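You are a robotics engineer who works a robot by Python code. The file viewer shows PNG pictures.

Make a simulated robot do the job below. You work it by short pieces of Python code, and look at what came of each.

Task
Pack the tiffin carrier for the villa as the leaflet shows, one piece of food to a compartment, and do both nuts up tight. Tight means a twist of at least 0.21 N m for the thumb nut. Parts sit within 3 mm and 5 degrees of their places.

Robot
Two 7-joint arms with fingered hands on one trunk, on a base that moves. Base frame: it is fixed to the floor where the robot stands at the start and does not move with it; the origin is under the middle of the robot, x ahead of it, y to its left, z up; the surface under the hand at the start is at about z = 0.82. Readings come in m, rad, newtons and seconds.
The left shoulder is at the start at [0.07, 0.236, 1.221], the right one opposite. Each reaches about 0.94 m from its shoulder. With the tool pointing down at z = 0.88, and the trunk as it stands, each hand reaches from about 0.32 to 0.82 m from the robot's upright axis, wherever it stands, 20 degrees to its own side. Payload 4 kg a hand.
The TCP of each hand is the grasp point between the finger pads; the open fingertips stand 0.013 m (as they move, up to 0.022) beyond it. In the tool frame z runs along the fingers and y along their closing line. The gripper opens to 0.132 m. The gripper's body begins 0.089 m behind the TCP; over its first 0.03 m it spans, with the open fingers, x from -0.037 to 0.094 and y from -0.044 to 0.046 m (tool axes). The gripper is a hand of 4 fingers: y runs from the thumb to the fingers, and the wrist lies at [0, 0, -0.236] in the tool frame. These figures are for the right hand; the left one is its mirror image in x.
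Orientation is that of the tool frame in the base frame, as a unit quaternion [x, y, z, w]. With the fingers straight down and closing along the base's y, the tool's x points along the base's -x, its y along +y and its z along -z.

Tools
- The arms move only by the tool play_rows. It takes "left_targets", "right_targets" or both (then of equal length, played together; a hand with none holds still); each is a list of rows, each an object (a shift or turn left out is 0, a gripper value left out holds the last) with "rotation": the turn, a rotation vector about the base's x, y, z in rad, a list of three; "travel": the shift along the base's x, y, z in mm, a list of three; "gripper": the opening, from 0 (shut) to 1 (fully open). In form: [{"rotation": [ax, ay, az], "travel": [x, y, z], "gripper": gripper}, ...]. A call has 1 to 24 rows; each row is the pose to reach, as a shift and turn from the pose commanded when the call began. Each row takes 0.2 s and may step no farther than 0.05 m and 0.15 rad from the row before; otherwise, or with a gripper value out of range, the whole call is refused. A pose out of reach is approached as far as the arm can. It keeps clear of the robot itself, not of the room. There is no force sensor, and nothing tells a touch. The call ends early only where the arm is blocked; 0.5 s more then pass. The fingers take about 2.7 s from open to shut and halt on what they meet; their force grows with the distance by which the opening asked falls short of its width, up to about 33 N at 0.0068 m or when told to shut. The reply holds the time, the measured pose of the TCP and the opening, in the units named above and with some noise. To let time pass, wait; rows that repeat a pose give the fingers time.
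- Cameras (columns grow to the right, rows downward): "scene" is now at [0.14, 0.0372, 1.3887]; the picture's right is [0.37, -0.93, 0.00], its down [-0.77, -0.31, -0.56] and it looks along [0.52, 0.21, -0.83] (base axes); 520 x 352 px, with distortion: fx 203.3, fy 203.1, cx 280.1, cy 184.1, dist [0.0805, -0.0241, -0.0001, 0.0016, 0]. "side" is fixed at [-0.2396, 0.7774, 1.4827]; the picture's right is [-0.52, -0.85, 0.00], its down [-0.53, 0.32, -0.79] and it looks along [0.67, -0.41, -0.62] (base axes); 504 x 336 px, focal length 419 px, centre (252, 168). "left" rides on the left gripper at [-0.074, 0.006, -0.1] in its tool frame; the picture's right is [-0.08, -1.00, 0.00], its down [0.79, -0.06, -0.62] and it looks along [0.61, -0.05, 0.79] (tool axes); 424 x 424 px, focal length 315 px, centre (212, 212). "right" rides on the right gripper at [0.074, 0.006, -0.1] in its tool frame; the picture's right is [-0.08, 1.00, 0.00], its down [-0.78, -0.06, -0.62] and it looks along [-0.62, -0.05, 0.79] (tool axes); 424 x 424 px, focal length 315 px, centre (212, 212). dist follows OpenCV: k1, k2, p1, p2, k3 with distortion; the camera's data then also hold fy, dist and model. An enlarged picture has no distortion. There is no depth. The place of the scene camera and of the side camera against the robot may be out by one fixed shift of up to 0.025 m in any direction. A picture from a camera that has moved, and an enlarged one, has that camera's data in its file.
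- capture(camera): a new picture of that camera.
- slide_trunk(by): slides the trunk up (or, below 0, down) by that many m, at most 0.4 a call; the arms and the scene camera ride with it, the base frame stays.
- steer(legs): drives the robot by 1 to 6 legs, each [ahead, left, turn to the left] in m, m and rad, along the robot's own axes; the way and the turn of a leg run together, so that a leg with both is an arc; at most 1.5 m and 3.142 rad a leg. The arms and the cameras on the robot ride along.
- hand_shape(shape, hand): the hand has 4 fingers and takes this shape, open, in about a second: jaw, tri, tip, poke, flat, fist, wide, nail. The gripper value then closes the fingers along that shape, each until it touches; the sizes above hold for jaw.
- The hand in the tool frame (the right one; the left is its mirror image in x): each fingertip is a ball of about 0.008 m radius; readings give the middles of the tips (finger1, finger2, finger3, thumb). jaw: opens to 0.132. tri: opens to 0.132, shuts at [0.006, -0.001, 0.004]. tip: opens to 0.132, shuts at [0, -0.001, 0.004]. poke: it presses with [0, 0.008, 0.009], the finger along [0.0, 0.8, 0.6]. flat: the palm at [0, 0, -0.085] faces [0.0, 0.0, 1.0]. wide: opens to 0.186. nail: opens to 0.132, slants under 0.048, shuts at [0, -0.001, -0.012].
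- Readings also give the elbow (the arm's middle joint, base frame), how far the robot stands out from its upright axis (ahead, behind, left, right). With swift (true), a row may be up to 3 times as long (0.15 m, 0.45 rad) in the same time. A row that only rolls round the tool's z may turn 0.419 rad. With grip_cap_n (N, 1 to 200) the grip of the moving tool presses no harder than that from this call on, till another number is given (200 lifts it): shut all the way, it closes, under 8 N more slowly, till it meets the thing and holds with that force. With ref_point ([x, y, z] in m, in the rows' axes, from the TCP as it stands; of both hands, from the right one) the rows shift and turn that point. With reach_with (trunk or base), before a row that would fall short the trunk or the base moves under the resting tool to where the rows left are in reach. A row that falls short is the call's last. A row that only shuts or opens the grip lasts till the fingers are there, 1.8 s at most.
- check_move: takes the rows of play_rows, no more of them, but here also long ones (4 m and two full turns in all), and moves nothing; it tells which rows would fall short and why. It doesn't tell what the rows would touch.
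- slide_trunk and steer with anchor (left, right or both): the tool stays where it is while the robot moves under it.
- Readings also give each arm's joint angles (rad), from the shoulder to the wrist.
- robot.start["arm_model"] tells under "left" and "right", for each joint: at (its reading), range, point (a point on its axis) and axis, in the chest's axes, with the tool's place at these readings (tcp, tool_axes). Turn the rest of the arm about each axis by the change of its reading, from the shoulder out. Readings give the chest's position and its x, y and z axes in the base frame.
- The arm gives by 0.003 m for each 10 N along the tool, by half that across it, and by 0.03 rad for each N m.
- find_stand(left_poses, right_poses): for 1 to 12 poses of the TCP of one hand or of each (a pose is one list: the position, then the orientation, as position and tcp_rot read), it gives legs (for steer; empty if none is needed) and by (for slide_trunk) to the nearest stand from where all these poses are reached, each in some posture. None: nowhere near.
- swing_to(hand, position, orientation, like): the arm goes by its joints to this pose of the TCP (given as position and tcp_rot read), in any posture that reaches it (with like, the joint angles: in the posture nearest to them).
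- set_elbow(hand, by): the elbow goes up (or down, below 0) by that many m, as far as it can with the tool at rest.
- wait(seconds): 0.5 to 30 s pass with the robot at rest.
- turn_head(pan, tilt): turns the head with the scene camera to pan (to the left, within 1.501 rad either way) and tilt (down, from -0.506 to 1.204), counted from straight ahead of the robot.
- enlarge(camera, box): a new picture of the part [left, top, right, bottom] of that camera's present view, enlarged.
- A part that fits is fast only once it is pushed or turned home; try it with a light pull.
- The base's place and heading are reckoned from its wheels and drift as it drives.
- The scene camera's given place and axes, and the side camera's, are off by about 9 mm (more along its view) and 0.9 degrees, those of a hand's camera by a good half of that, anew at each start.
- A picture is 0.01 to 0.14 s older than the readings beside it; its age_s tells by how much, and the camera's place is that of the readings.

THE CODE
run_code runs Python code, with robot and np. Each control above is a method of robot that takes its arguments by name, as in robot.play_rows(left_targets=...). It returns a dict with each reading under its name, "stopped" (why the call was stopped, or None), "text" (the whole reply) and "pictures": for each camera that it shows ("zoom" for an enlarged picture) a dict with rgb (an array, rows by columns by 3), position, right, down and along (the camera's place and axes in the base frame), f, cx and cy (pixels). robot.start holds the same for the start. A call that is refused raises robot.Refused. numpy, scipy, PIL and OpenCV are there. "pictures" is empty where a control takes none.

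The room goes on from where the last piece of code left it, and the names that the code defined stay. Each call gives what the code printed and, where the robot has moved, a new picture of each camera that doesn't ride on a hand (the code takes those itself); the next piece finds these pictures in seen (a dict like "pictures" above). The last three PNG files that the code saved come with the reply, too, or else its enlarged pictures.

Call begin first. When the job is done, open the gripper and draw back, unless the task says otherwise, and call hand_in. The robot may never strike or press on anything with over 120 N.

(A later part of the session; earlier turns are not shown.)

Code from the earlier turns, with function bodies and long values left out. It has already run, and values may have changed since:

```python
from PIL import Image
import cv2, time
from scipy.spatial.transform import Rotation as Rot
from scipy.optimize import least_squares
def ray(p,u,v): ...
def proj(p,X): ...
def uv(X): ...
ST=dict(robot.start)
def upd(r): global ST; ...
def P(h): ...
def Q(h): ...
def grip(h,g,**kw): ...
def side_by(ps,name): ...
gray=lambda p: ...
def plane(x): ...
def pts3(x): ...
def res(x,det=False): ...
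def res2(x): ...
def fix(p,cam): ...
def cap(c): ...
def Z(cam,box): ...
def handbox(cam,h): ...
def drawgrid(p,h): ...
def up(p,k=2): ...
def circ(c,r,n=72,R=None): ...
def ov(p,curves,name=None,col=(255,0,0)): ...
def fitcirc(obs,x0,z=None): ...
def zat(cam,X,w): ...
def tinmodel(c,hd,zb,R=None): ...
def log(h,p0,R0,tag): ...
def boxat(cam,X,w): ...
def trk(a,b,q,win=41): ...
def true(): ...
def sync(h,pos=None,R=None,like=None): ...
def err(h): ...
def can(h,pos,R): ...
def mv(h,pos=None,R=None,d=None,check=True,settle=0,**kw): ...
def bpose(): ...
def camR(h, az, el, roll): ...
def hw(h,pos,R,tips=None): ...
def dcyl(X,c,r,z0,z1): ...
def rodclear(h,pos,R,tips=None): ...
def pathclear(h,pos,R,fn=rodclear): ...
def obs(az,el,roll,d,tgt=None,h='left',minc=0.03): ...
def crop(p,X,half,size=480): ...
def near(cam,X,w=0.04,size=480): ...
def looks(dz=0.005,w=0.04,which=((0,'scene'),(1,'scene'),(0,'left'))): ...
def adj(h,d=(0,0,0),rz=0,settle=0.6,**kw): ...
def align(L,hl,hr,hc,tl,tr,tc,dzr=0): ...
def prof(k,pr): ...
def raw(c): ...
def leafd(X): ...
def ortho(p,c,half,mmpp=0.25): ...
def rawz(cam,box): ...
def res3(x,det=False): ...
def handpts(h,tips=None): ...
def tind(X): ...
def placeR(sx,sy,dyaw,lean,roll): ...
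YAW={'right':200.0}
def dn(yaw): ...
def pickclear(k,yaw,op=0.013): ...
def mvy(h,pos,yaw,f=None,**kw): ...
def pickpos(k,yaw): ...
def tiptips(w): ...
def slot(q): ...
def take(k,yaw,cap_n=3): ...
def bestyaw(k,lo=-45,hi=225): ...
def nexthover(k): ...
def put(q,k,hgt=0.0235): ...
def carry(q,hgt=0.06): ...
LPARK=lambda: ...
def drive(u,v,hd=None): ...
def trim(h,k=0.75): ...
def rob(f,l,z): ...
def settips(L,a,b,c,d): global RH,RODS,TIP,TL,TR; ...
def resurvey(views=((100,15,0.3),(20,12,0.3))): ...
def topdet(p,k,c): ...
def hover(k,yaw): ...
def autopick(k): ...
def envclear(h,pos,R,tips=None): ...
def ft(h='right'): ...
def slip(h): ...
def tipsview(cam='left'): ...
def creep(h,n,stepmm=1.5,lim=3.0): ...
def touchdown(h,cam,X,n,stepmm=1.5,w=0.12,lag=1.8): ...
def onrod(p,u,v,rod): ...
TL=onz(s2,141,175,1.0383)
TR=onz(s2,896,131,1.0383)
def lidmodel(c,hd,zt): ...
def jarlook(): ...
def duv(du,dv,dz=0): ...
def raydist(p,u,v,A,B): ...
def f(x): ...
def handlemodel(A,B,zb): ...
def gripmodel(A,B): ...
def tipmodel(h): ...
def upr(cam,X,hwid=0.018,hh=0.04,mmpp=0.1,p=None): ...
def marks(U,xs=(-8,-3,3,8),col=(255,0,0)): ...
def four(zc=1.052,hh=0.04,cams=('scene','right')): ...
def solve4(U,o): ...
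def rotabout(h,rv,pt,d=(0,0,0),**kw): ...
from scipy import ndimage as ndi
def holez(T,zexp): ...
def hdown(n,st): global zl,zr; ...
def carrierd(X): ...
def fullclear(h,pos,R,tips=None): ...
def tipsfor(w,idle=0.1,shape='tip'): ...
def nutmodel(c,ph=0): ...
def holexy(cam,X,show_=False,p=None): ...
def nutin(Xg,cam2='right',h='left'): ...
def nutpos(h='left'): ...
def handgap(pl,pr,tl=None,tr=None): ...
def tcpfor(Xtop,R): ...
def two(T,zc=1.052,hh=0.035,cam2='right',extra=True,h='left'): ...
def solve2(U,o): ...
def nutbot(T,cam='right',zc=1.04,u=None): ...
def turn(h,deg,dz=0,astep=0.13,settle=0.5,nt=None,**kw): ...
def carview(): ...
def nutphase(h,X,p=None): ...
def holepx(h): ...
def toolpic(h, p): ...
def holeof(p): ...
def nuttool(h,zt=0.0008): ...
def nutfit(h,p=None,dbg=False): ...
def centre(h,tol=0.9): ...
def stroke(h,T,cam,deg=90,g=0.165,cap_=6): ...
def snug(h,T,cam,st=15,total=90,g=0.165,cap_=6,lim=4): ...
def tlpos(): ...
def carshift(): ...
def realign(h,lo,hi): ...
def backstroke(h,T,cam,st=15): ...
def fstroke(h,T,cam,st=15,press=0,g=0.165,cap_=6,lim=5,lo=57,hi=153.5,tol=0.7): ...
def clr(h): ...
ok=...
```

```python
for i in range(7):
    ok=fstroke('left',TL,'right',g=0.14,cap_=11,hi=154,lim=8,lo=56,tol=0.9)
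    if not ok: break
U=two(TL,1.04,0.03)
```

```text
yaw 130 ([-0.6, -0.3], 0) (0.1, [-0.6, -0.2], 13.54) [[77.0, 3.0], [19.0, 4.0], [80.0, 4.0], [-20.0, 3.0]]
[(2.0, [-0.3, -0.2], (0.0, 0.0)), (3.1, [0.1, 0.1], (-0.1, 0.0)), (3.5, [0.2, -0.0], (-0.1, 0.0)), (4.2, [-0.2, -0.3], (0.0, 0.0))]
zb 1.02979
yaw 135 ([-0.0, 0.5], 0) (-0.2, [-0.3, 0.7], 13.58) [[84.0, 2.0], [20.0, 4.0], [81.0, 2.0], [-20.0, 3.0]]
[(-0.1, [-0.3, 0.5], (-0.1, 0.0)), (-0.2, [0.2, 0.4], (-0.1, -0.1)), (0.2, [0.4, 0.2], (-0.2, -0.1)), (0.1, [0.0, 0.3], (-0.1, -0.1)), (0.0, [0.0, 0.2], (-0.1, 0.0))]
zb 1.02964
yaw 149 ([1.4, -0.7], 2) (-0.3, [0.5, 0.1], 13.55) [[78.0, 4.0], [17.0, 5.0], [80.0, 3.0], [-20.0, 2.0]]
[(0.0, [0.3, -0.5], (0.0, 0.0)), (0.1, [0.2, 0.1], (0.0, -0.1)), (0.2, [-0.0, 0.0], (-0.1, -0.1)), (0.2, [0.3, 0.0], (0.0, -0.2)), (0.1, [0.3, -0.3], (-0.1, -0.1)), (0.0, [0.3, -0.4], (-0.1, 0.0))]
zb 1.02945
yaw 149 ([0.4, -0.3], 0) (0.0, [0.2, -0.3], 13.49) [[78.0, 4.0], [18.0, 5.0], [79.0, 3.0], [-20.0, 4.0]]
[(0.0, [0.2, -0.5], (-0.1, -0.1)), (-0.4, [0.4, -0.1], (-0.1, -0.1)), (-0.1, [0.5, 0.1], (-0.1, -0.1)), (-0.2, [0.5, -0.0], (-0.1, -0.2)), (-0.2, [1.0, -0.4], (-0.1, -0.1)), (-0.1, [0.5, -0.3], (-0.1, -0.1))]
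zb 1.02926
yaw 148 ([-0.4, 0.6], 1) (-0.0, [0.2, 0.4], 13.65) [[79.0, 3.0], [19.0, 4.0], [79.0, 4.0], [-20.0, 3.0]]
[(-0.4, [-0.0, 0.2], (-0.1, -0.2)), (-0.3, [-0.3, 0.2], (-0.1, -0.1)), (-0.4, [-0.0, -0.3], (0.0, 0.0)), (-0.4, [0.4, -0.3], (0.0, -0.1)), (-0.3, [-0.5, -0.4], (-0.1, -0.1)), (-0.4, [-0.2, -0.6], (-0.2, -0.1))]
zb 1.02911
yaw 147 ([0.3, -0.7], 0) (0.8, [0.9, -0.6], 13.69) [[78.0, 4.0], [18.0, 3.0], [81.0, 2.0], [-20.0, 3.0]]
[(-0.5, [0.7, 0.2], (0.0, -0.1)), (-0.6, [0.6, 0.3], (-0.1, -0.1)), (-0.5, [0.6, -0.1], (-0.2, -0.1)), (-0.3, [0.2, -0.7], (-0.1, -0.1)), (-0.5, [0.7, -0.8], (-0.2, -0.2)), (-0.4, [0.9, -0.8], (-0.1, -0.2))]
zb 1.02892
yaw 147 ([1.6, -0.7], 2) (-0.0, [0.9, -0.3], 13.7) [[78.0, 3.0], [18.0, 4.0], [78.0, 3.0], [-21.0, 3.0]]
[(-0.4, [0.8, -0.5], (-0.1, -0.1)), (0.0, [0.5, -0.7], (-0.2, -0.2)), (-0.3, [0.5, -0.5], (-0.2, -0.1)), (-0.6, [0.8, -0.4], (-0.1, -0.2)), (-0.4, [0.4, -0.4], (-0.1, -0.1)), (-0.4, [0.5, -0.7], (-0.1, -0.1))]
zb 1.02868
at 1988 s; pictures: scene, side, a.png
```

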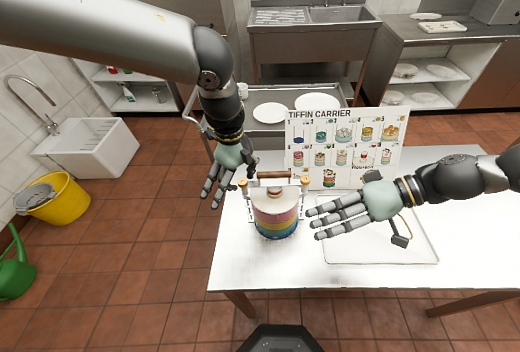

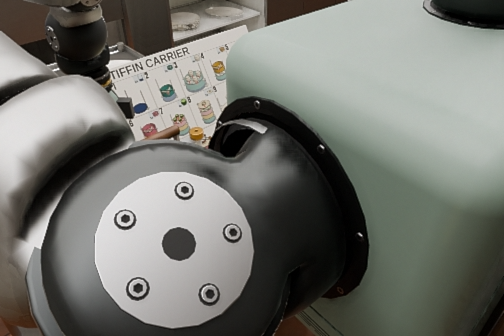

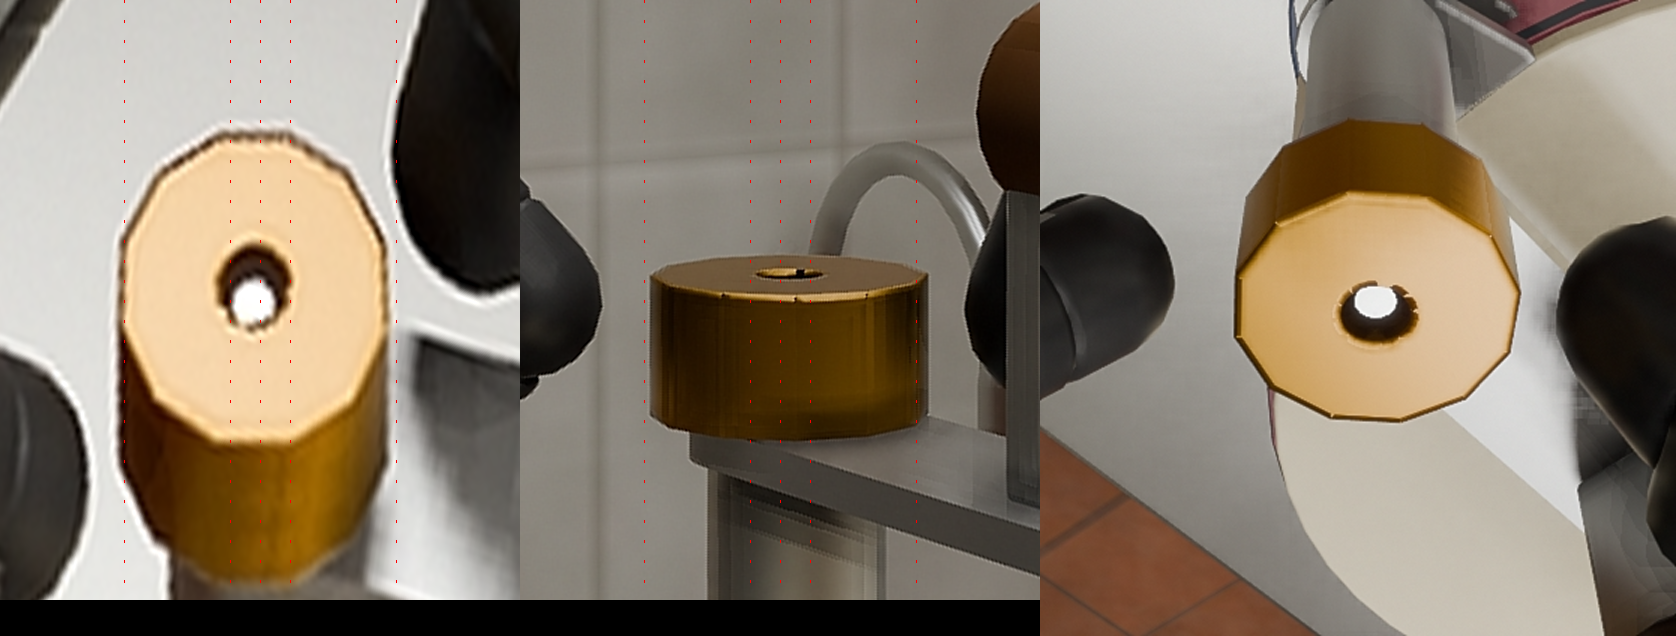

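```python
def fstroke(h,T,cam,st=15,press=0,g=0.165,cap_=6,lim=5,lo=57,hi=153.5,tol=0.7):
    ys=realign(h,hi-31,hi);y=max(ys)
    if y<hi-12 and cap_<15: y=hi-2 if abs((hi-2-y+15)%30-15)<5 else y
    turn(h,y-YAW[h],0);c=centre(h,tol)
    grip(h,g,grip_cap_n=cap_);upd(robot.wait(seconds=1.0))
    a=nutfit(h);print('yaw',round(y),c,a,ft(h));L=[];ok=True;tot=0;last=a[0]
    while YAW[h]-st>=lo:
        turn(h,-st,-st/360);b=nutfit(h);s=carshift();tot+=(b[0]-last+10)%30-10;last=b[0];L.append((round(tot,1),b[1],s[:2],float(err(h)[1][2])))
        if abs(tot)>lim or np.hypot(*s[:2])>1.5: ok=False;break
    print(L);grip(h,0.28);upd(robot.wait(seconds=0.5))
    if YAW[h]<100: print('zb',round(nutbot(T,cam),5))
    return ok
for i in range(8):
    ok=fstroke('left',TL,'right',g=0.14,cap_=11,hi=154,lim=4,lo=56,tol=0.9)
    if not ok: break
U=two(TL,1.04,0.03)
```

```text
yaw 147 ([0.1, -0.1], 1) (0.2, [0.7, -0.3], 13.67) [[87.0, -0.0], [19.0, 5.0], [85.0, 1.0], [-20.0, 3.0]]
[(-0.3, [0.7, -0.1], (-0.1, 0.0), -2.0), (-0.5, [0.9, -0.1], (-0.1, -0.1), -2.4), (-0.6, [0.5, 0.1], (0.0, -0.1), 1.2), (-0.6, [0.1, 0.1], (-0.1, -0.1), -0.4), (-0.5, [0.5, -0.0], (-0.1, -0.1), 5.6), (-0.5, [-0.0, -0.2], (0.0, -0.1), 7.5)]
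zb 1.02839
yaw 147 ([0.6, 0.4], 0) (-0.2, [0.8, -0.1], 13.68) [[86.0, 1.0], [18.0, 4.0], [82.0, 2.0], [-21.0, 3.0]]
[(-0.4, [-0.1, 0.2], (-0.1, -0.2), -1.9), (-0.1, [0.6, -0.2], (-0.1, -0.1), -5.2), (-0.5, [-0.3, -0.2], (-0.1, -0.2), 2.3), (-0.6, [0.2, -0.1], (-0.1, -0.1), 2.1), (-0.3, [-0.5, -0.6], (-0.2, -0.1), -0.6), (-0.2, [0.1, -0.2], (-0.1, -0.2), -1.4)]
zb 1.0282
yaw 146 ([-0.5, 0.4], 2) (-0.3, [-0.3, 0.3], 13.21) [[78.0, 3.0], [19.0, 5.0], [78.0, 4.0], [-20.0, 2.0]]
[(-0.5, [-0.4, 0.3], (-0.1, -0.1), -1.3), (-0.3, [-0.4, 0.1], (0.0, -0.2), 1.8), (-0.3, [-0.3, -0.3], (-0.2, -0.2), 5.4), (-0.2, [-0.2, -0.3], (-0.1, -0.2), -1.9), (-0.4, [-0.5, -0.7], (-0.2, -0.2), -1.8), (-0.6, [0.1, -0.2], (-0.1, -0.1), 4.6)]
zb 1.02791
yaw 145 ([-0.1, 0.2], 0) (0.0, [0.1, -0.0], 13.33) [[79.0, 5.0], [17.0, 4.0], [82.0, 2.0], [-19.0, 3.0]]
[(0.0, [-0.0, -0.4], (-0.1, -0.2), 3.7), (0.0, [-0.2, -0.6], (-0.1, -0.1), -0.4), (-0.1, [-0.2, -0.6], (-0.1, -0.1), 6.5), (0.0, [-0.3, -1.1], (0.0, -0.1), -2.1), (0.0, [-0.7, -0.8], (-0.1, -0.1), -3.4)]
zb 1.02776
yaw 130 ([0.1, 0.7], 0) (-0.0, [0.1, 0.4], 13.27) [[84.0, 2.0], [19.0, 6.0], [80.0, 4.0], [-19.0, 2.0]]
[(1.6, [0.3, 0.8], (0.0, -0.2), 5.8), (1.9, [-0.2, 0.3], (0.0, -0.2), 3.7), (2.4, [0.4, 0.2], (-0.1, -0.2), 3.6), (2.5, [0.0, 0.0], (-0.1, -0.2), -3.4)]
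zb 1.02757
yaw 133 ([0.0, -0.1], 1) (-0.2, [-0.0, 0.1], 13.19) [[91.0, -2.0], [20.0, 5.0], [87.0, -1.0], [-22.0, 3.0]]
[(3.8, [0.1, 0.1], (-0.2, -0.1), 1.9), (4.7, [0.0, 0.1], (-0.2, -0.2), 0.6)]
at 2082 s; pictures: scene, side, a.png
```

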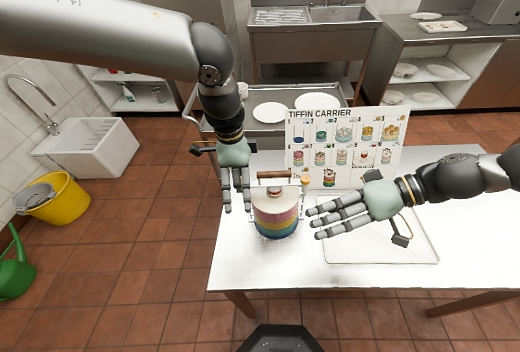

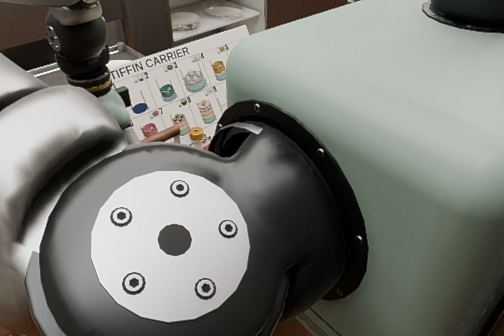

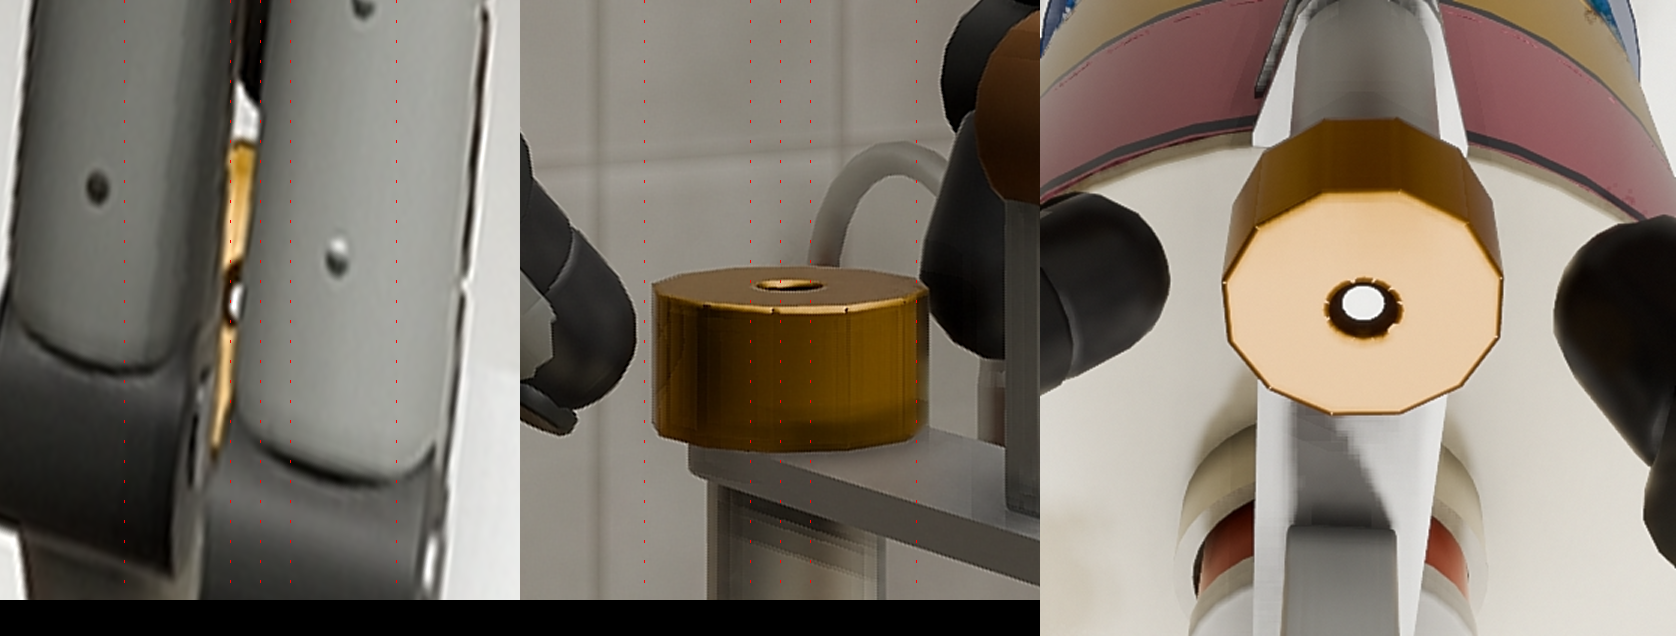

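```python
for i in range(4):
    ok=fstroke('left',TL,'right',g=0.14,cap_=11,hi=154,lim=9,lo=56,tol=0.9)
    if not ok: break
U=two(TL,1.04,0.03)
```

```text
yaw 138 ([-0.4, -0.1], 1) (0.0, [-0.7, 0.2], 13.13) [[78.0, 4.0], [18.0, 5.0], [87.0, -0.0], [-20.0, 3.0]]
[(2.1, [-0.2, 0.2], (-0.1, -0.2), 3.0), (2.6, [-0.5, 0.2], (-0.1, -0.2), 3.8), (3.3, [0.1, -0.3], (-0.1, -0.1), -0.1), (3.7, [0.3, -0.5], (-0.1, -0.2), 3.9), (4.2, [-0.3, -0.8], (-0.2, -0.2), 3.0)]
zb 1.02743
yaw 152 ([-0.6, 0.3], 0) (5.5, [0.2, -0.3], 13.44) [[78.0, 4.0], [18.0, 5.0], [84.0, 2.0], [-19.0, 3.0]]
[(2.1, [0.6, -0.0], (-0.2, -0.2), -1.2), (2.9, [0.7, -0.9], (-0.3, -0.1), 0.0), (3.4, [0.0, -0.6], (-0.3, -0.2), 2.7), (4.5, [-0.1, -0.7], (-0.1, -0.1), 4.7), (5.2, [0.1, -1.4], (-0.2, -0.1), 3.1), (6.3, [-1.0, -1.4], (-0.2, -0.1), 4.6)]
zb 1.02723
yaw 134 ([0.0, 0.2], 0) (0.4, [0.3, 0.1], 13.36) [[86.0, -1.0], [19.0, 4.0], [87.0, -0.0], [-22.0, 4.0]]
[(14.9, [0.9, -0.7], (-0.1, -0.1), -0.4)]
at 2122 s; pictures: scene, side, a.png
```

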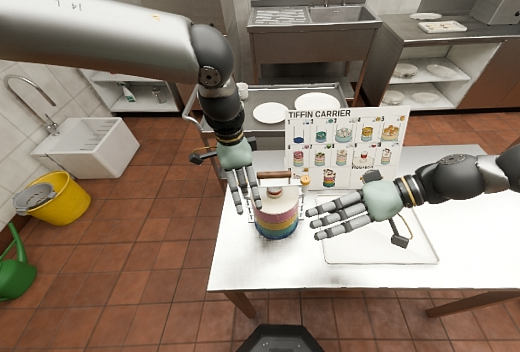

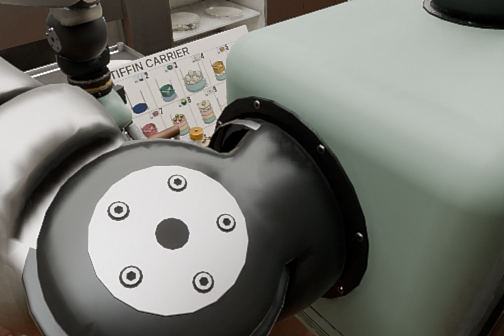

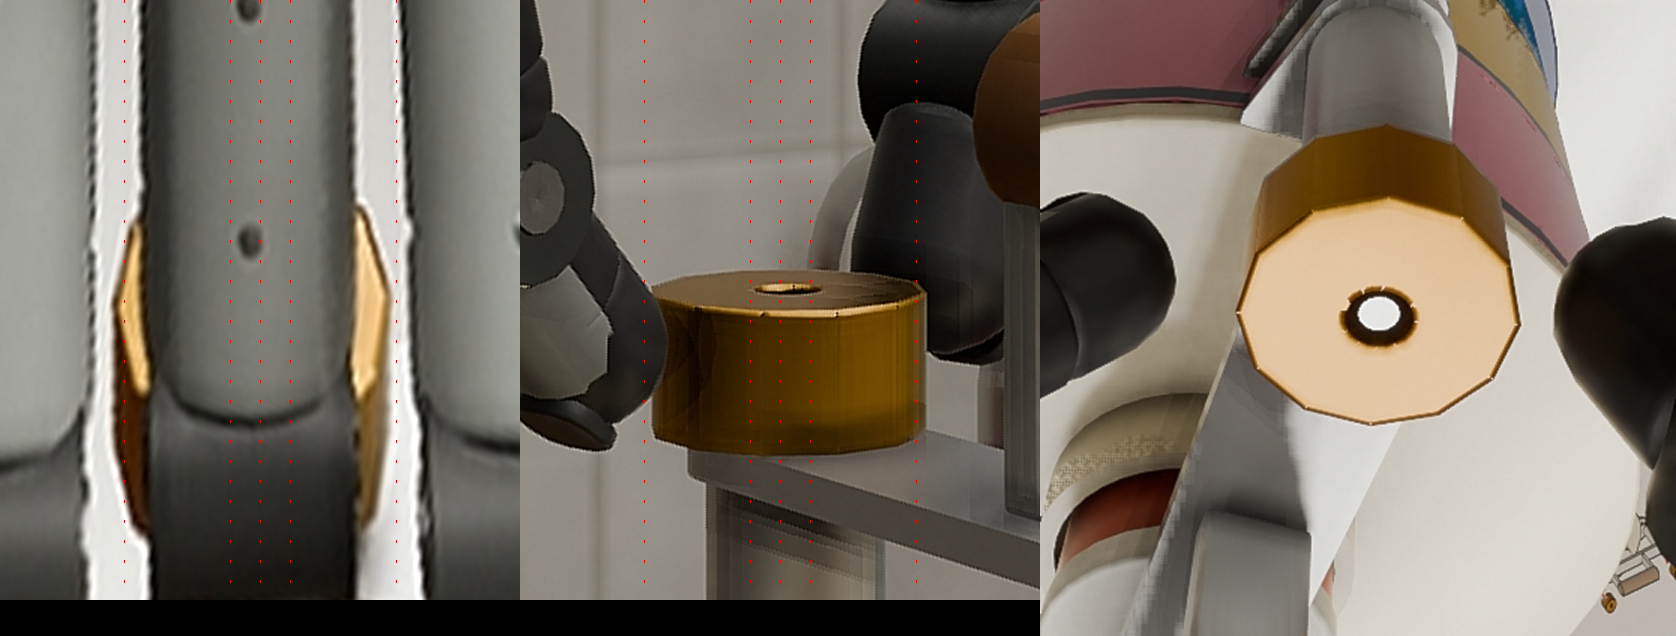

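```python
def tighten(h,T,cam,cap_,st=5,lo=70,hi=126,lim=14,carlim=2.0,dzg=0):
    y=max(realign(h,hi-31,hi));turn(h,y-YAW[h],0);c=centre(h,0.7)
    a=nutfit(h);e0=err(h)[1][2]
    grip(h,0.2,grip_cap_n=cap_);grip(h,0.0);upd(robot.wait(seconds=1.5))
    b=nutfit(h);print('yaw',round(y,1),c,a,b,ft(h),'w',ST[h+'_grip_width'],'clear',clr(h),'rz',e0,err(h)[1][2],carshift());tot=0;last=b[0];done=0;E=[]
    while YAW[h]-st>=lo:
        turn(h,-st,-st/360*0.5);done+=st;b=nutfit(h);s=carshift();tot+=(b[0]-last+10)%30-10;last=b[0];E.append(err(h)[1][2])
        print(done,'lag',round(tot,1),b[1],'car',s[:2],'err',*err(h),ft(h)[1::2])
        if abs(tot)>lim or np.hypot(*s[:2])>carlim: break
    return done,tot,E
def letgo(h,T,cam):
    grip(h,0.28);upd(robot.wait(seconds=0.5));print('open',nutfit(h),'err',*err(h),'car',carshift(),'zb',round(nutbot(T,cam),5))
r=tighten('left',TL,'right',20);letgo('left',TL,'right')
U=two(TL,1.04,0.03)
```

```text
yaw 104.6 ([-0.7, -0.1], 2) (-0.1, [0.1, 0.4], 13.18) (-0.7, [1.4, 0.6], 13.35) [[79.0, 3.0], [20.0, 5.0], [77.0, 4.0], [-19.0, 3.0]] w 0.0208 clear 0.0061 rz -1.0 1.8 (-0.1, -0.1, 0.99)
5 lag 1.7 [0.9, 0.5] car (-0.1, -0.1) err [-1.5 -1.2  0.9] [ 1.5 -1.3  3.8] [[20.0, 5.0], [-19.0, 3.0]]
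10 lag 1.8 [0.6, 0.2] car (-0.2, 0.0) err [-1.6 -1.3  0.9] [-0.1  2.8  6. ] [[20.0, 5.0], [-19.0, 3.0]]
15 lag 2.6 [0.8, 0.3] car (-0.2, -0.1) err [-1.5 -1.4  0.9] [2.8 2.8 7. ] [[20.0, 5.0], [-19.0, 3.0]]
20 lag 2.7 [0.4, 0.2] car (-0.1, -0.1) err [-1.4 -1.5  1.2] [3.1 5.5 5.1] [[20.0, 5.0], [-19.0, 3.0]]
25 lag 3.3 [0.5, -0.0] car (-0.1, -0.2) err [-1.2 -1.6  0.9] [1.5 1.3 4.5] [[17.0, 5.0], [-19.0, 3.0]]
30 lag 3.2 [0.7, -0.2] car (-0.2, -0.1) err [-1.1 -1.6  0.9] [2.  4.  2.2] [[17.0, 5.0], [-19.0, 3.0]]
open (3.3, [1.4, -1.1], 13.24) err [-0.5 -0.1  1.3] [ 3.2  2.4 -2.2] car (-0.1, -0.1, 0.98) zb 1.02714
at 2139 s; pictures: scene, side, a.png
```

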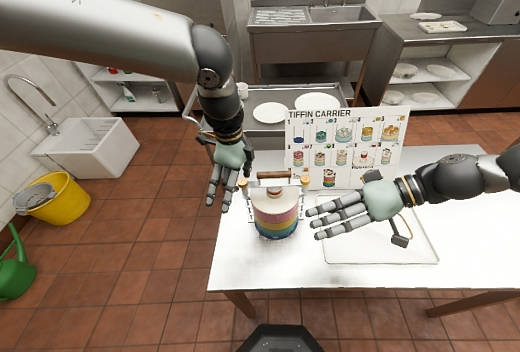

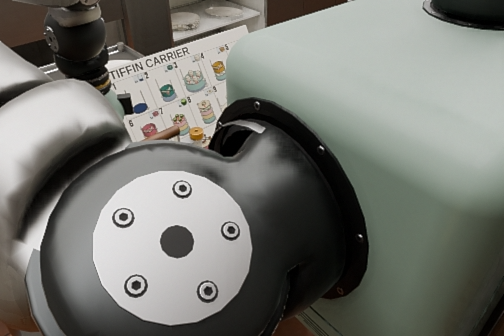

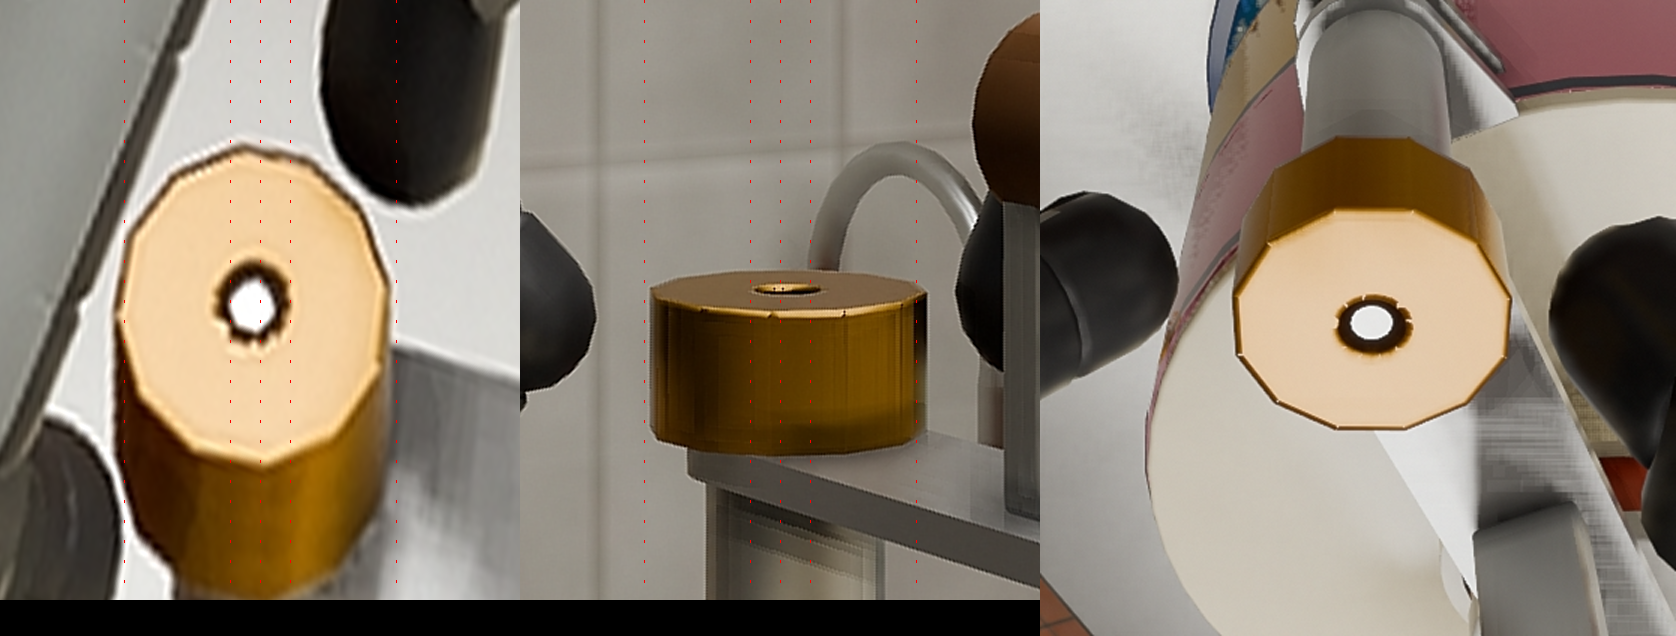

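```python
r=tighten('left',TL,'right',20,hi=146,lo=62);letgo('left',TL,'right')
U=two(TL,1.04,0.03)
```

```text
yaw 137.9 ([0.1, 0.1], 1) (-0.1, [0.1, 0.1], 13.4) (0.2, [-0.3, -0.3], 13.11) [[84.0, 1.0], [17.0, 4.0], [82.0, 3.0], [-20.0, 2.0]] w 0.0246 clear 0.0064 rz -4.3 -6.2 (-0.2, -0.1, 0.99)
5 lag 4.1 [-0.5, -0.3] car (-0.2, -0.2) err [-1.7 -1.4  3.3] [ 2.9 -3.4  3.1] [[17.0, 4.0], [-20.0, 2.0]]
10 lag 5.5 [0.1, -0.7] car (-0.3, -0.1) err [-1.7 -1.3  3.4] [4.5 0.  5.3] [[17.0, 4.0], [-20.0, 2.0]]
15 lag 5.8 [-0.2, -0.8] car (-0.3, -0.2) err [-1.5 -1.3  3.3] [5.4 1.6 2.2] [[17.0, 4.0], [-20.0, 2.0]]
20 lag 6.4 [-0.1, -0.8] car (-0.3, -0.2) err [-1.4 -1.1  3.3] [-0.7  2.7  6.1] [[17.0, 4.0], [-20.0, 2.0]]
25 lag 6.7 [-0.3, -0.9] car (-0.1, -0.2) err [-1.5 -1.2  3.3] [2.2 3.3 9. ] [[17.0, 4.0], [-20.0, 2.0]]
30 lag 6.7 [-0.1, -0.8] car (-0.2, -0.1) err [-1.  -1.3  3.8] [3.5 4.9 8.6] [[17.0, 4.0], [-20.0, 2.0]]
35 lag 7.2 [-0.4, -0.7] car (-0.1, -0.2) err [-0.9 -1.4  3.8] [3.7 4.7 8.7] [[17.0, 4.0], [-20.0, 2.0]]
40 lag 7.8 [-0.4, -0.6] car (-0.2, -0.2) err [-0.8 -1.1  3.8] [-1.3 -1.5  7.9] [[17.0, 4.0], [-20.0, 2.0]]
45 lag 8.3 [-0.4, -1.1] car (-0.2, -0.3) err [-0.7 -1.3  3.8] [ 1.4  1.5 10.2] [[17.0, 4.0], [-20.0, 2.0]]
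50 lag 8.6 [-0.5, -1.1] car (-0.2, -0.2) err [-0.2 -0.1  4.5] [ 1.5  4.2 11.2] [[17.0, 4.0], [-20.0, 2.0]]
55 lag 9.2 [-0.6, -1.2] car (-0.2, -0.1) err [-0.2 -0.   4.5] [3.  2.6 5.1] [[17.0, 4.0], [-20.0, 2.0]]
60 lag 10.2 [0.2, -1.5] car (-0.2, -0.2) err [-0.2  0.2  4.6] [1.6 1.3 5.8] [[17.0, 4.0], [-21.0, 2.0]]
65 lag 10.9 [-0.1, -1.5] car (-0.2, -0.3) err [-0.2  0.2  4.7] [1.6 1.2 9.1] [[17.0, 4.0], [-21.0, 3.0]]
70 lag 11.6 [-0.7, -1.7] car (-0.2, -0.3) err [-1.3 -1.4  2.8] [0.  0.  3.1] [[17.0, 4.0], [-21.0, 3.0]]
75 lag 11.9 [-0.2, -1.3] car (-0.3, -0.2) err [-1.2 -1.6  2.9] [ 1.  -1.7  9.4] [[16.0, 4.0], [-21.0, 3.0]]
open (13.4, [-0.9, -2.2], 13.05) err [-1.1 -1.1  3.2] [ 1.  -1.7 -2.2] car (-0.2, -0.2, 0.99) zb 1.02709
at 2163 s; pictures: scene, side, a.png
```

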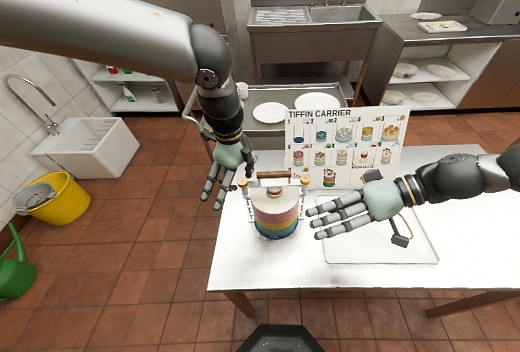

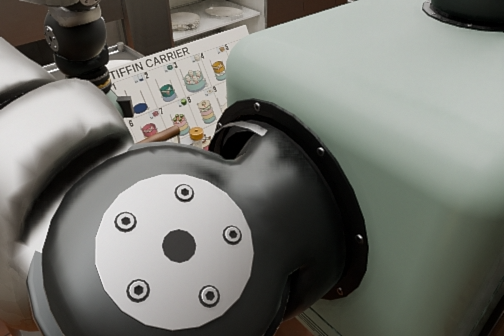

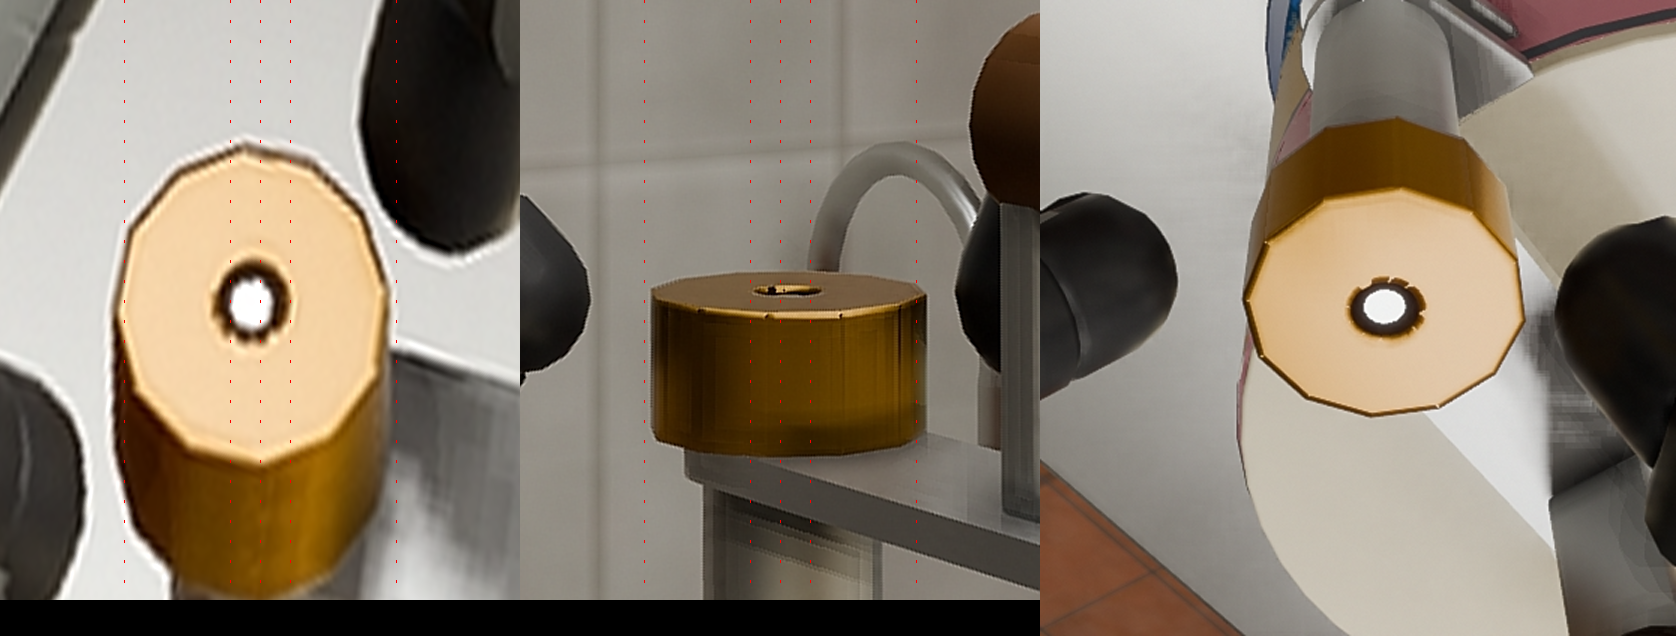

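```python
def tighten(h,T,cam,cap_,st=5,lo=70,hi=126,lim=14,carlim=2.0,goal=12.0):
    y=max(realign(h,hi-31,hi));turn(h,y-YAW[h],0);c=centre(h,0.7)
    a=nutfit(h);e0=err(h)[1][2]
    grip(h,0.2,grip_cap_n=cap_);grip(h,0.0);upd(robot.wait(seconds=2.0))
    b=nutfit(h);print('yaw',round(y,1),c,a,b,ft(h),'w',ST[h+'_grip_width'],'clear',clr(h),'rz',e0,err(h)[1][2],carshift());tot=0;last=b[0];done=0;E=[]
    while YAW[h]-st>=lo:
        turn(h,-st,0);done+=st;b=nutfit(h);s=carshift();tot+=(b[0]-last+10)%30-10;last=b[0];E.append(err(h)[1][2])
        print(done,'lag',round(tot,1),b[1],'car',s[:2],'err',*err(h),ft(h)[1::2])
        if abs(tot)>lim or np.hypot(*s[:2])>carlim or (len(E)>5 and np.mean(E[-5:])>goal): break
    print('mean of last',round(np.mean(E[-6:]),1))
    return done,tot,E
turn('left',max(realign('left',100,130))-YAW['left'],0)
adj('left',(0,0,-2.5),check=False);print(err('left'),nutfit('left'),clr('left'))
side_by([marks(upr('right',np.r_[TL[:2],1.04],hh=0.03,hwid=0.04),(0,))],'b.png')
r=tighten('left',TL,'right',26,hi=140,lo=62);letgo('left',TL,'right')
U=two(TL,1.04,0.03)
```

```text
(array([-0.3, -0. ,  3.8]), array([ 1.2,  1.6, -0.7])) (-0.4, [2.4, -0.8], 13.54) 0.0109
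yaw 135.9 ([0.2, 0.6], 1) (0.3, [0.2, 0.6], 13.34) (0.4, [2.2, 0.8], 13.67) [[78.0, 4.0], [20.0, 4.0], [79.0, 4.0], [-19.0, 4.0]] w 0.0238 clear 0.0043 rz -5.4 -5.4 (-0.3, -0.3, 0.99)
5 lag 4.5 [1.1, 1.0] car (-0.2, -0.4) err [-0.6  0.9  3.5] [-2.   5.3  3. ] [[20.0, 4.0], [-19.0, 4.0]]
10 lag 9.2 [1.4, 0.5] car (-0.2, -0.3) err [-0.6  0.9  3.5] [1.8 3.6 4.4] [[18.0, 4.0], [-19.0, 4.0]]
15 lag 14.1 [1.0, 0.5] car (-0.2, -0.2) err [0.1 1.  3. ] [3.7 2.5 3.1] [[18.0, 4.0], [-19.0, 4.0]]
mean of last 3.5
open (14.9, [0.8, -0.3], 13.49) err [ 0.6 -0.4  3.3] [-0.5  7.2  0.4] car (-0.3, -0.3, 0.99) zb 1.02704
at 2178 s; pictures: scene, side, b.png, a.png
```

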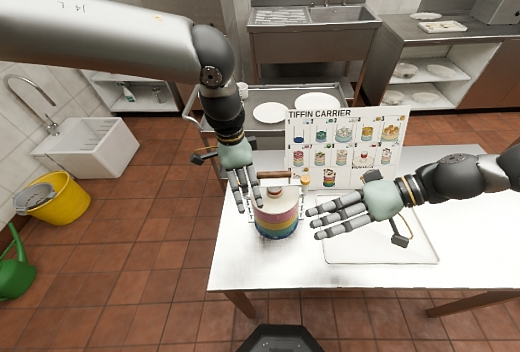

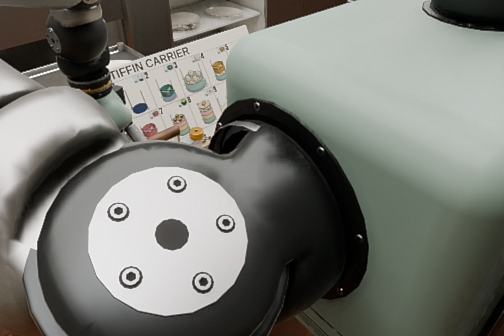

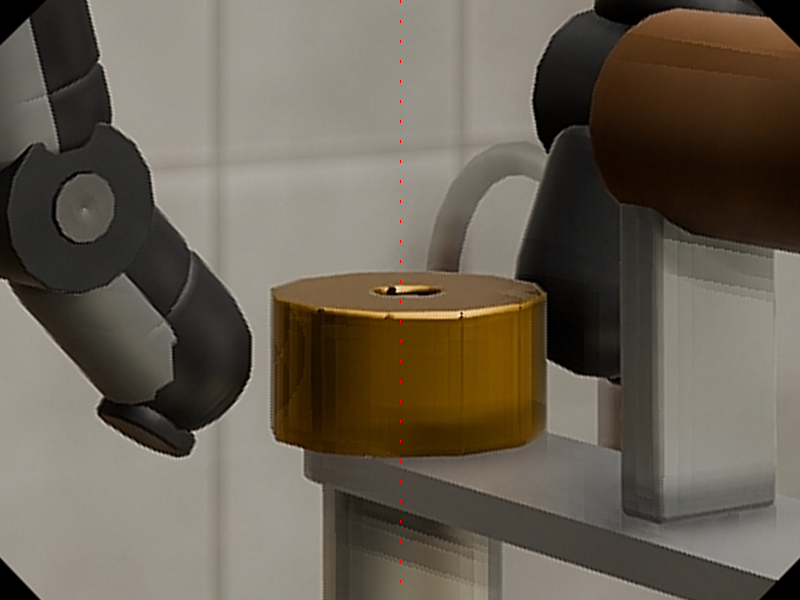

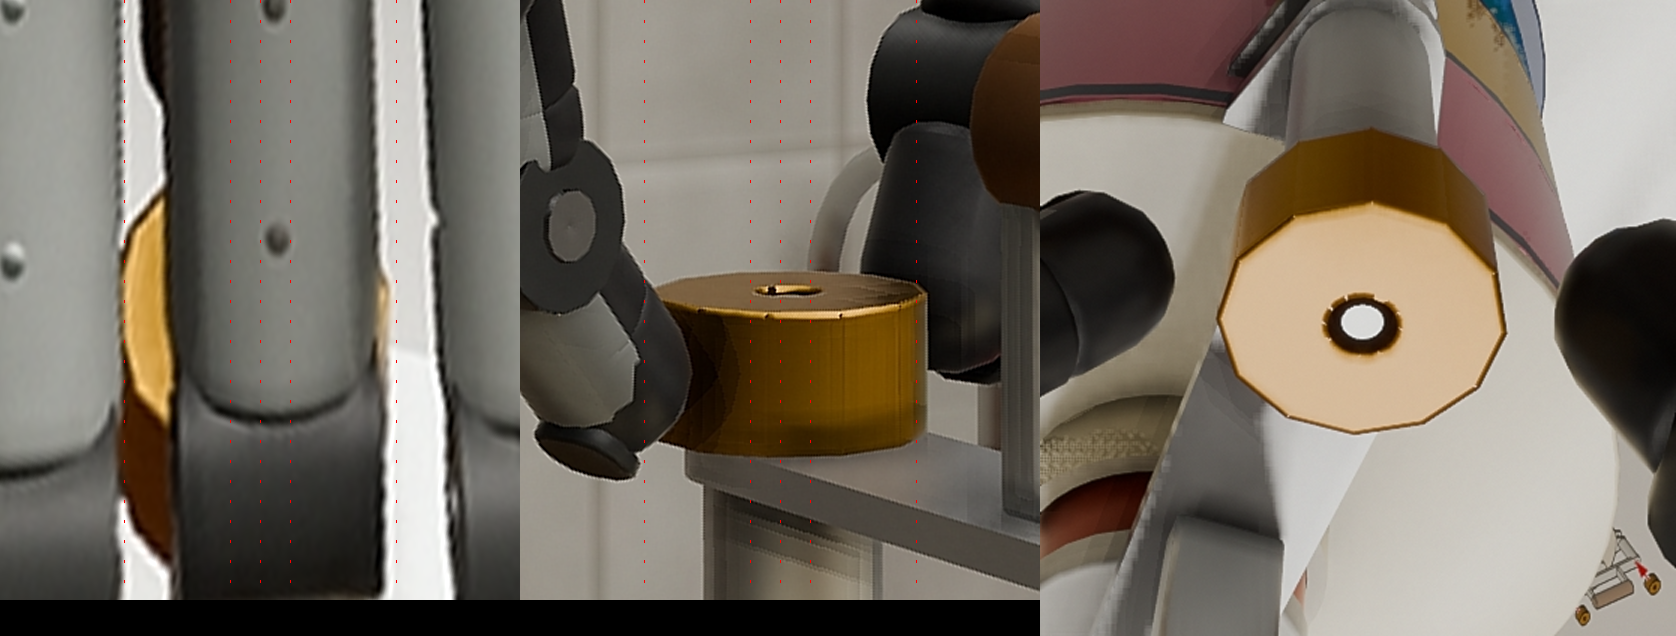

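```python
print(YAW['left'],ST['left_joint angles']);a=cap('left')
turn('left',90-YAW['left'],0);b=cap('left')
turn('left',-25,0);c=cap('left')
side_by([up(a,1.5),up(b,1.5),up(c,1.5)],'a.png')
print(robot.wait(seconds=0.5)['text'])
```

```text
120.89999999999998 [2.018, 0.405, -2.032, 1.813, -1.208, 0.332, 0.182]
time: 2182.3
left_position: [0.3681, 0.6756, 1.0409]
left_tcp_rot: [-0.539, 0.842, 0.0, -0.002]
left_grip_width: 0.037
left_shape: tip
left_fingertips: [[-0.0236, 0.103, -0.0133], [0.0003, 0.0259, 0.0064], [0.0233, 0.0998, -0.0098], [0.0002, -0.0282, 0.003]]
left_joint angles: [2.098, 0.374, -2.149, 1.836, -1.087, 0.38, -0.75]
left_elbow: [0.1828, 0.8795, 1.4625]
right_position: [0.2813, 0.4483, 1.0714]
right_tcp_rot: [-0.364, 0.799, 0.465, 0.113]
right_grip_width: 0.1318
right_shape: jaw
right_fingertips: [[0.023, 0.0736, 0.0048], [-0.0002, 0.0745, 0.0048], [-0.0226, 0.0737, 0.006], [-0.0005, -0.0759, 0.0039]]
right_joint angles: [1.609, 1.318, -1.824, 2.288, -0.56, 0.438, 0.4]
right_elbow: [0.1486, -0.0401, 1.3056]
trunk travel left (down, up): [-0.787, 0.153]
robot x, y, heading: [-0.1218, 0.4871, 0.161]
stands out: [0.578, 0.288, 0.411, 0.638]
chest position: [-0.1182, 0.4862, 1.3077]
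chest axes: [[0.9873, 0.1586, -0.0032], [-0.1586, 0.9873, 0.001], [0.0033, -0.0005, 1.0]]
head pan, tilt: [-0.002, 0.899]
at 2182 s; pictures: scene, side, a.png
```

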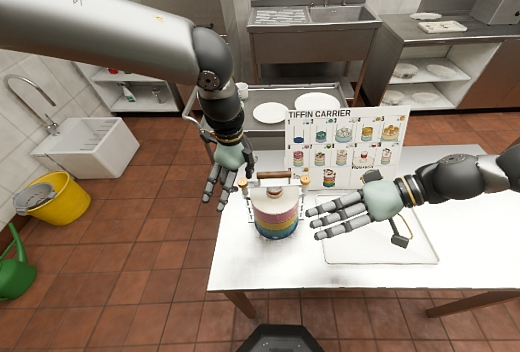

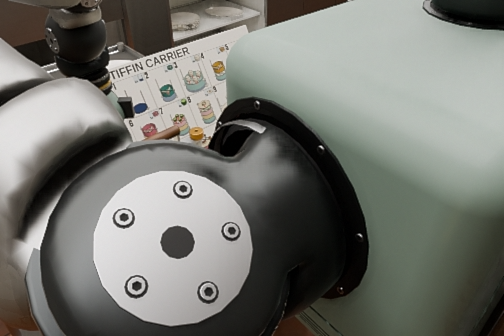

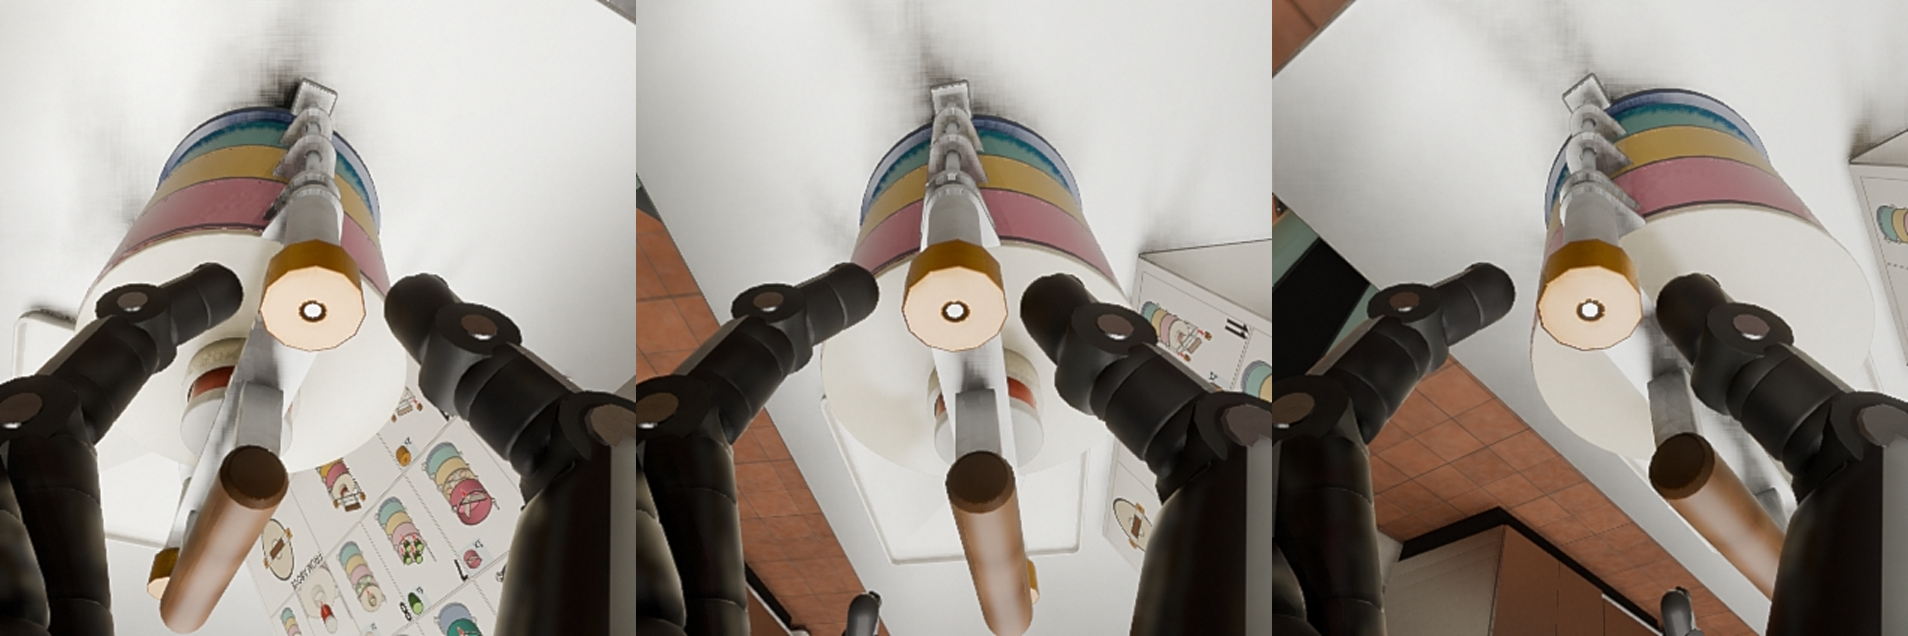

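```python
def worldd(X):
    q=np.array([uv(x) for x in X]);pos=lambda v:np.maximum(v,0)
    tab=np.sqrt(pos(0.25-q[:,0])**2+pos(q[:,1]-0.72)**2+pos(X[:,2]-0.82)**2+pos(0.79-X[:,2])**2+pos(q[:,0]-0.85)**2)
    nuts=np.min([np.hypot(pos(np.hypot(*(X[:,:2]-T[:2]).T)-0.0136),pos(np.abs(X[:,2]-1.034)-0.007)) for T in (TL,TR)],0)
    return np.min([tab,carrierd(X),leafd(X),X[:,2],nuts],0)
def cast(p,q):
    od=[ray(p,*a) for a in q];o=od[0][0];D=np.array([d for _,d in od]);t=np.full(len(q),0.03)
    for i in range(60): t=np.minimum(t+np.maximum(worldd(o+D*t[:,None]),0),4)
    return o+D*t[:,None],t
def avgcap(h,n=1): return cap(h)
def camrot(A,B,dbg=None):
    ga,gb=gray(A),gray(B)
    dark=ndi.binary_opening((np.asarray(A['rgb']).max(2)<75)|(np.asarray(B['rgb']).max(2)<75),iterations=2)
    lab,n=ndi.label(dark);big=np.isin(lab,[k for k in range(1,n+1) if (lab==k).sum()>1500])
    mask=(~ndi.binary_dilation(big,iterations=14)).astype(np.uint8)
    q=cv2.goodFeaturesToTrack(ga,250,0.02,6,mask=mask,blockSize=5)[:,0]
    q2,st,e=cv2.calcOpticalFlowPyrLK(ga,gb,q.reshape(-1,1,2),None,winSize=(13,13),maxLevel=2,criteria=(3,40,0.003));q2=q2[:,0]
    ok=st[:,0]>0;q,q2=q[ok],q2[ok];X,t=cast(A,q);ok=t<3.9;q,q2,X=q[ok],q2[ok],X[ok];c=np.array(A['position'])
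    def f(x):
        R=Rot.from_rotvec(x[:3]*1e-3);p=dict(A);p['position']=c+x[3:]*1e-3
        for k in ('right','down','along'): p[k]=R.apply(A[k])
        return (proj(p,X)-q2).ravel()
    r=least_squares(f,np.zeros(6),loss='cauchy',f_scale=0.15);res=np.linalg.norm(r.fun.reshape(-1,2),axis=1)
    if dbg:
        im=np.ascontiguousarray(up(A,2)['rgb'])
        for a,b in zip(q,res): cv2.circle(im,(int(a[0]*2),int(a[1]*2)),3,(0,255,0) if b<0.3 else (255,0,0),1)
        Image.fromarray(im).save(dbg)
    return np.round(r.x[:3],2),np.round(r.x[3:],2),int((res<0.3).sum()),len(res)
turn('left',110-YAW['left'],0)
A=cap('left');e=err('left')[1][2];B=cap('left');print('null',camrot(A,B))
for dd in (-0.5,-0.5,0.5,0.5):
    turn('left',dd,0);B=cap('left');e2=err('left')[1][2];print('cmd',round(np.radians(dd)*1000,1),'by reading',round(np.radians(dd)*1000+e2-e,1),camrot(A,B,'a.png'));A=B;e=e2
grip('left',0.33);upd(robot.wait(seconds=0.5));B=cap('left');print('gripper only',err('left')[1][2]-e,camrot(A,B));A=B
grip('left',0.28);upd(robot.wait(seconds=0.5));B=cap('left');print('gripper only',err('left')[1][2]-e,camrot(A,B))
```

```text
null (array([-0.01,  0.01,  0.01]), array([0., 0., 0.]), 191, 191)
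cmd -8.7 by reading -8.3 (array([ 1.04,  0.77, -9.  ]), array([ 0.04, -0.01,  0.73]), 69, 190)
cmd -8.7 by reading -8.8 (array([-8.48,  0.37, -8.32]), array([ 0.81,  0.82, -0.24]), 107, 211)
cmd 8.7 by reading 7.2 (array([ 3.04, -7.81,  8.47]), array([-1.03, -0.36,  0.49]), 51, 190)
cmd 8.7 by reading 9.9 (array([-0.75,  1.48,  9.12]), array([-1.34,  0.56, -1.33]), 27, 192)
gripper only 0.0 (array([ 0.18, -0.06, -0.27]), array([ 0.  , -0.03,  0.12]), 126, 195)
gripper only 0.0 (array([-0.19,  0.08,  0.12]), array([ 0.01,  0.02, -0.04]), 178, 199)
at 2191 s; pictures: scene, side, a.png
```

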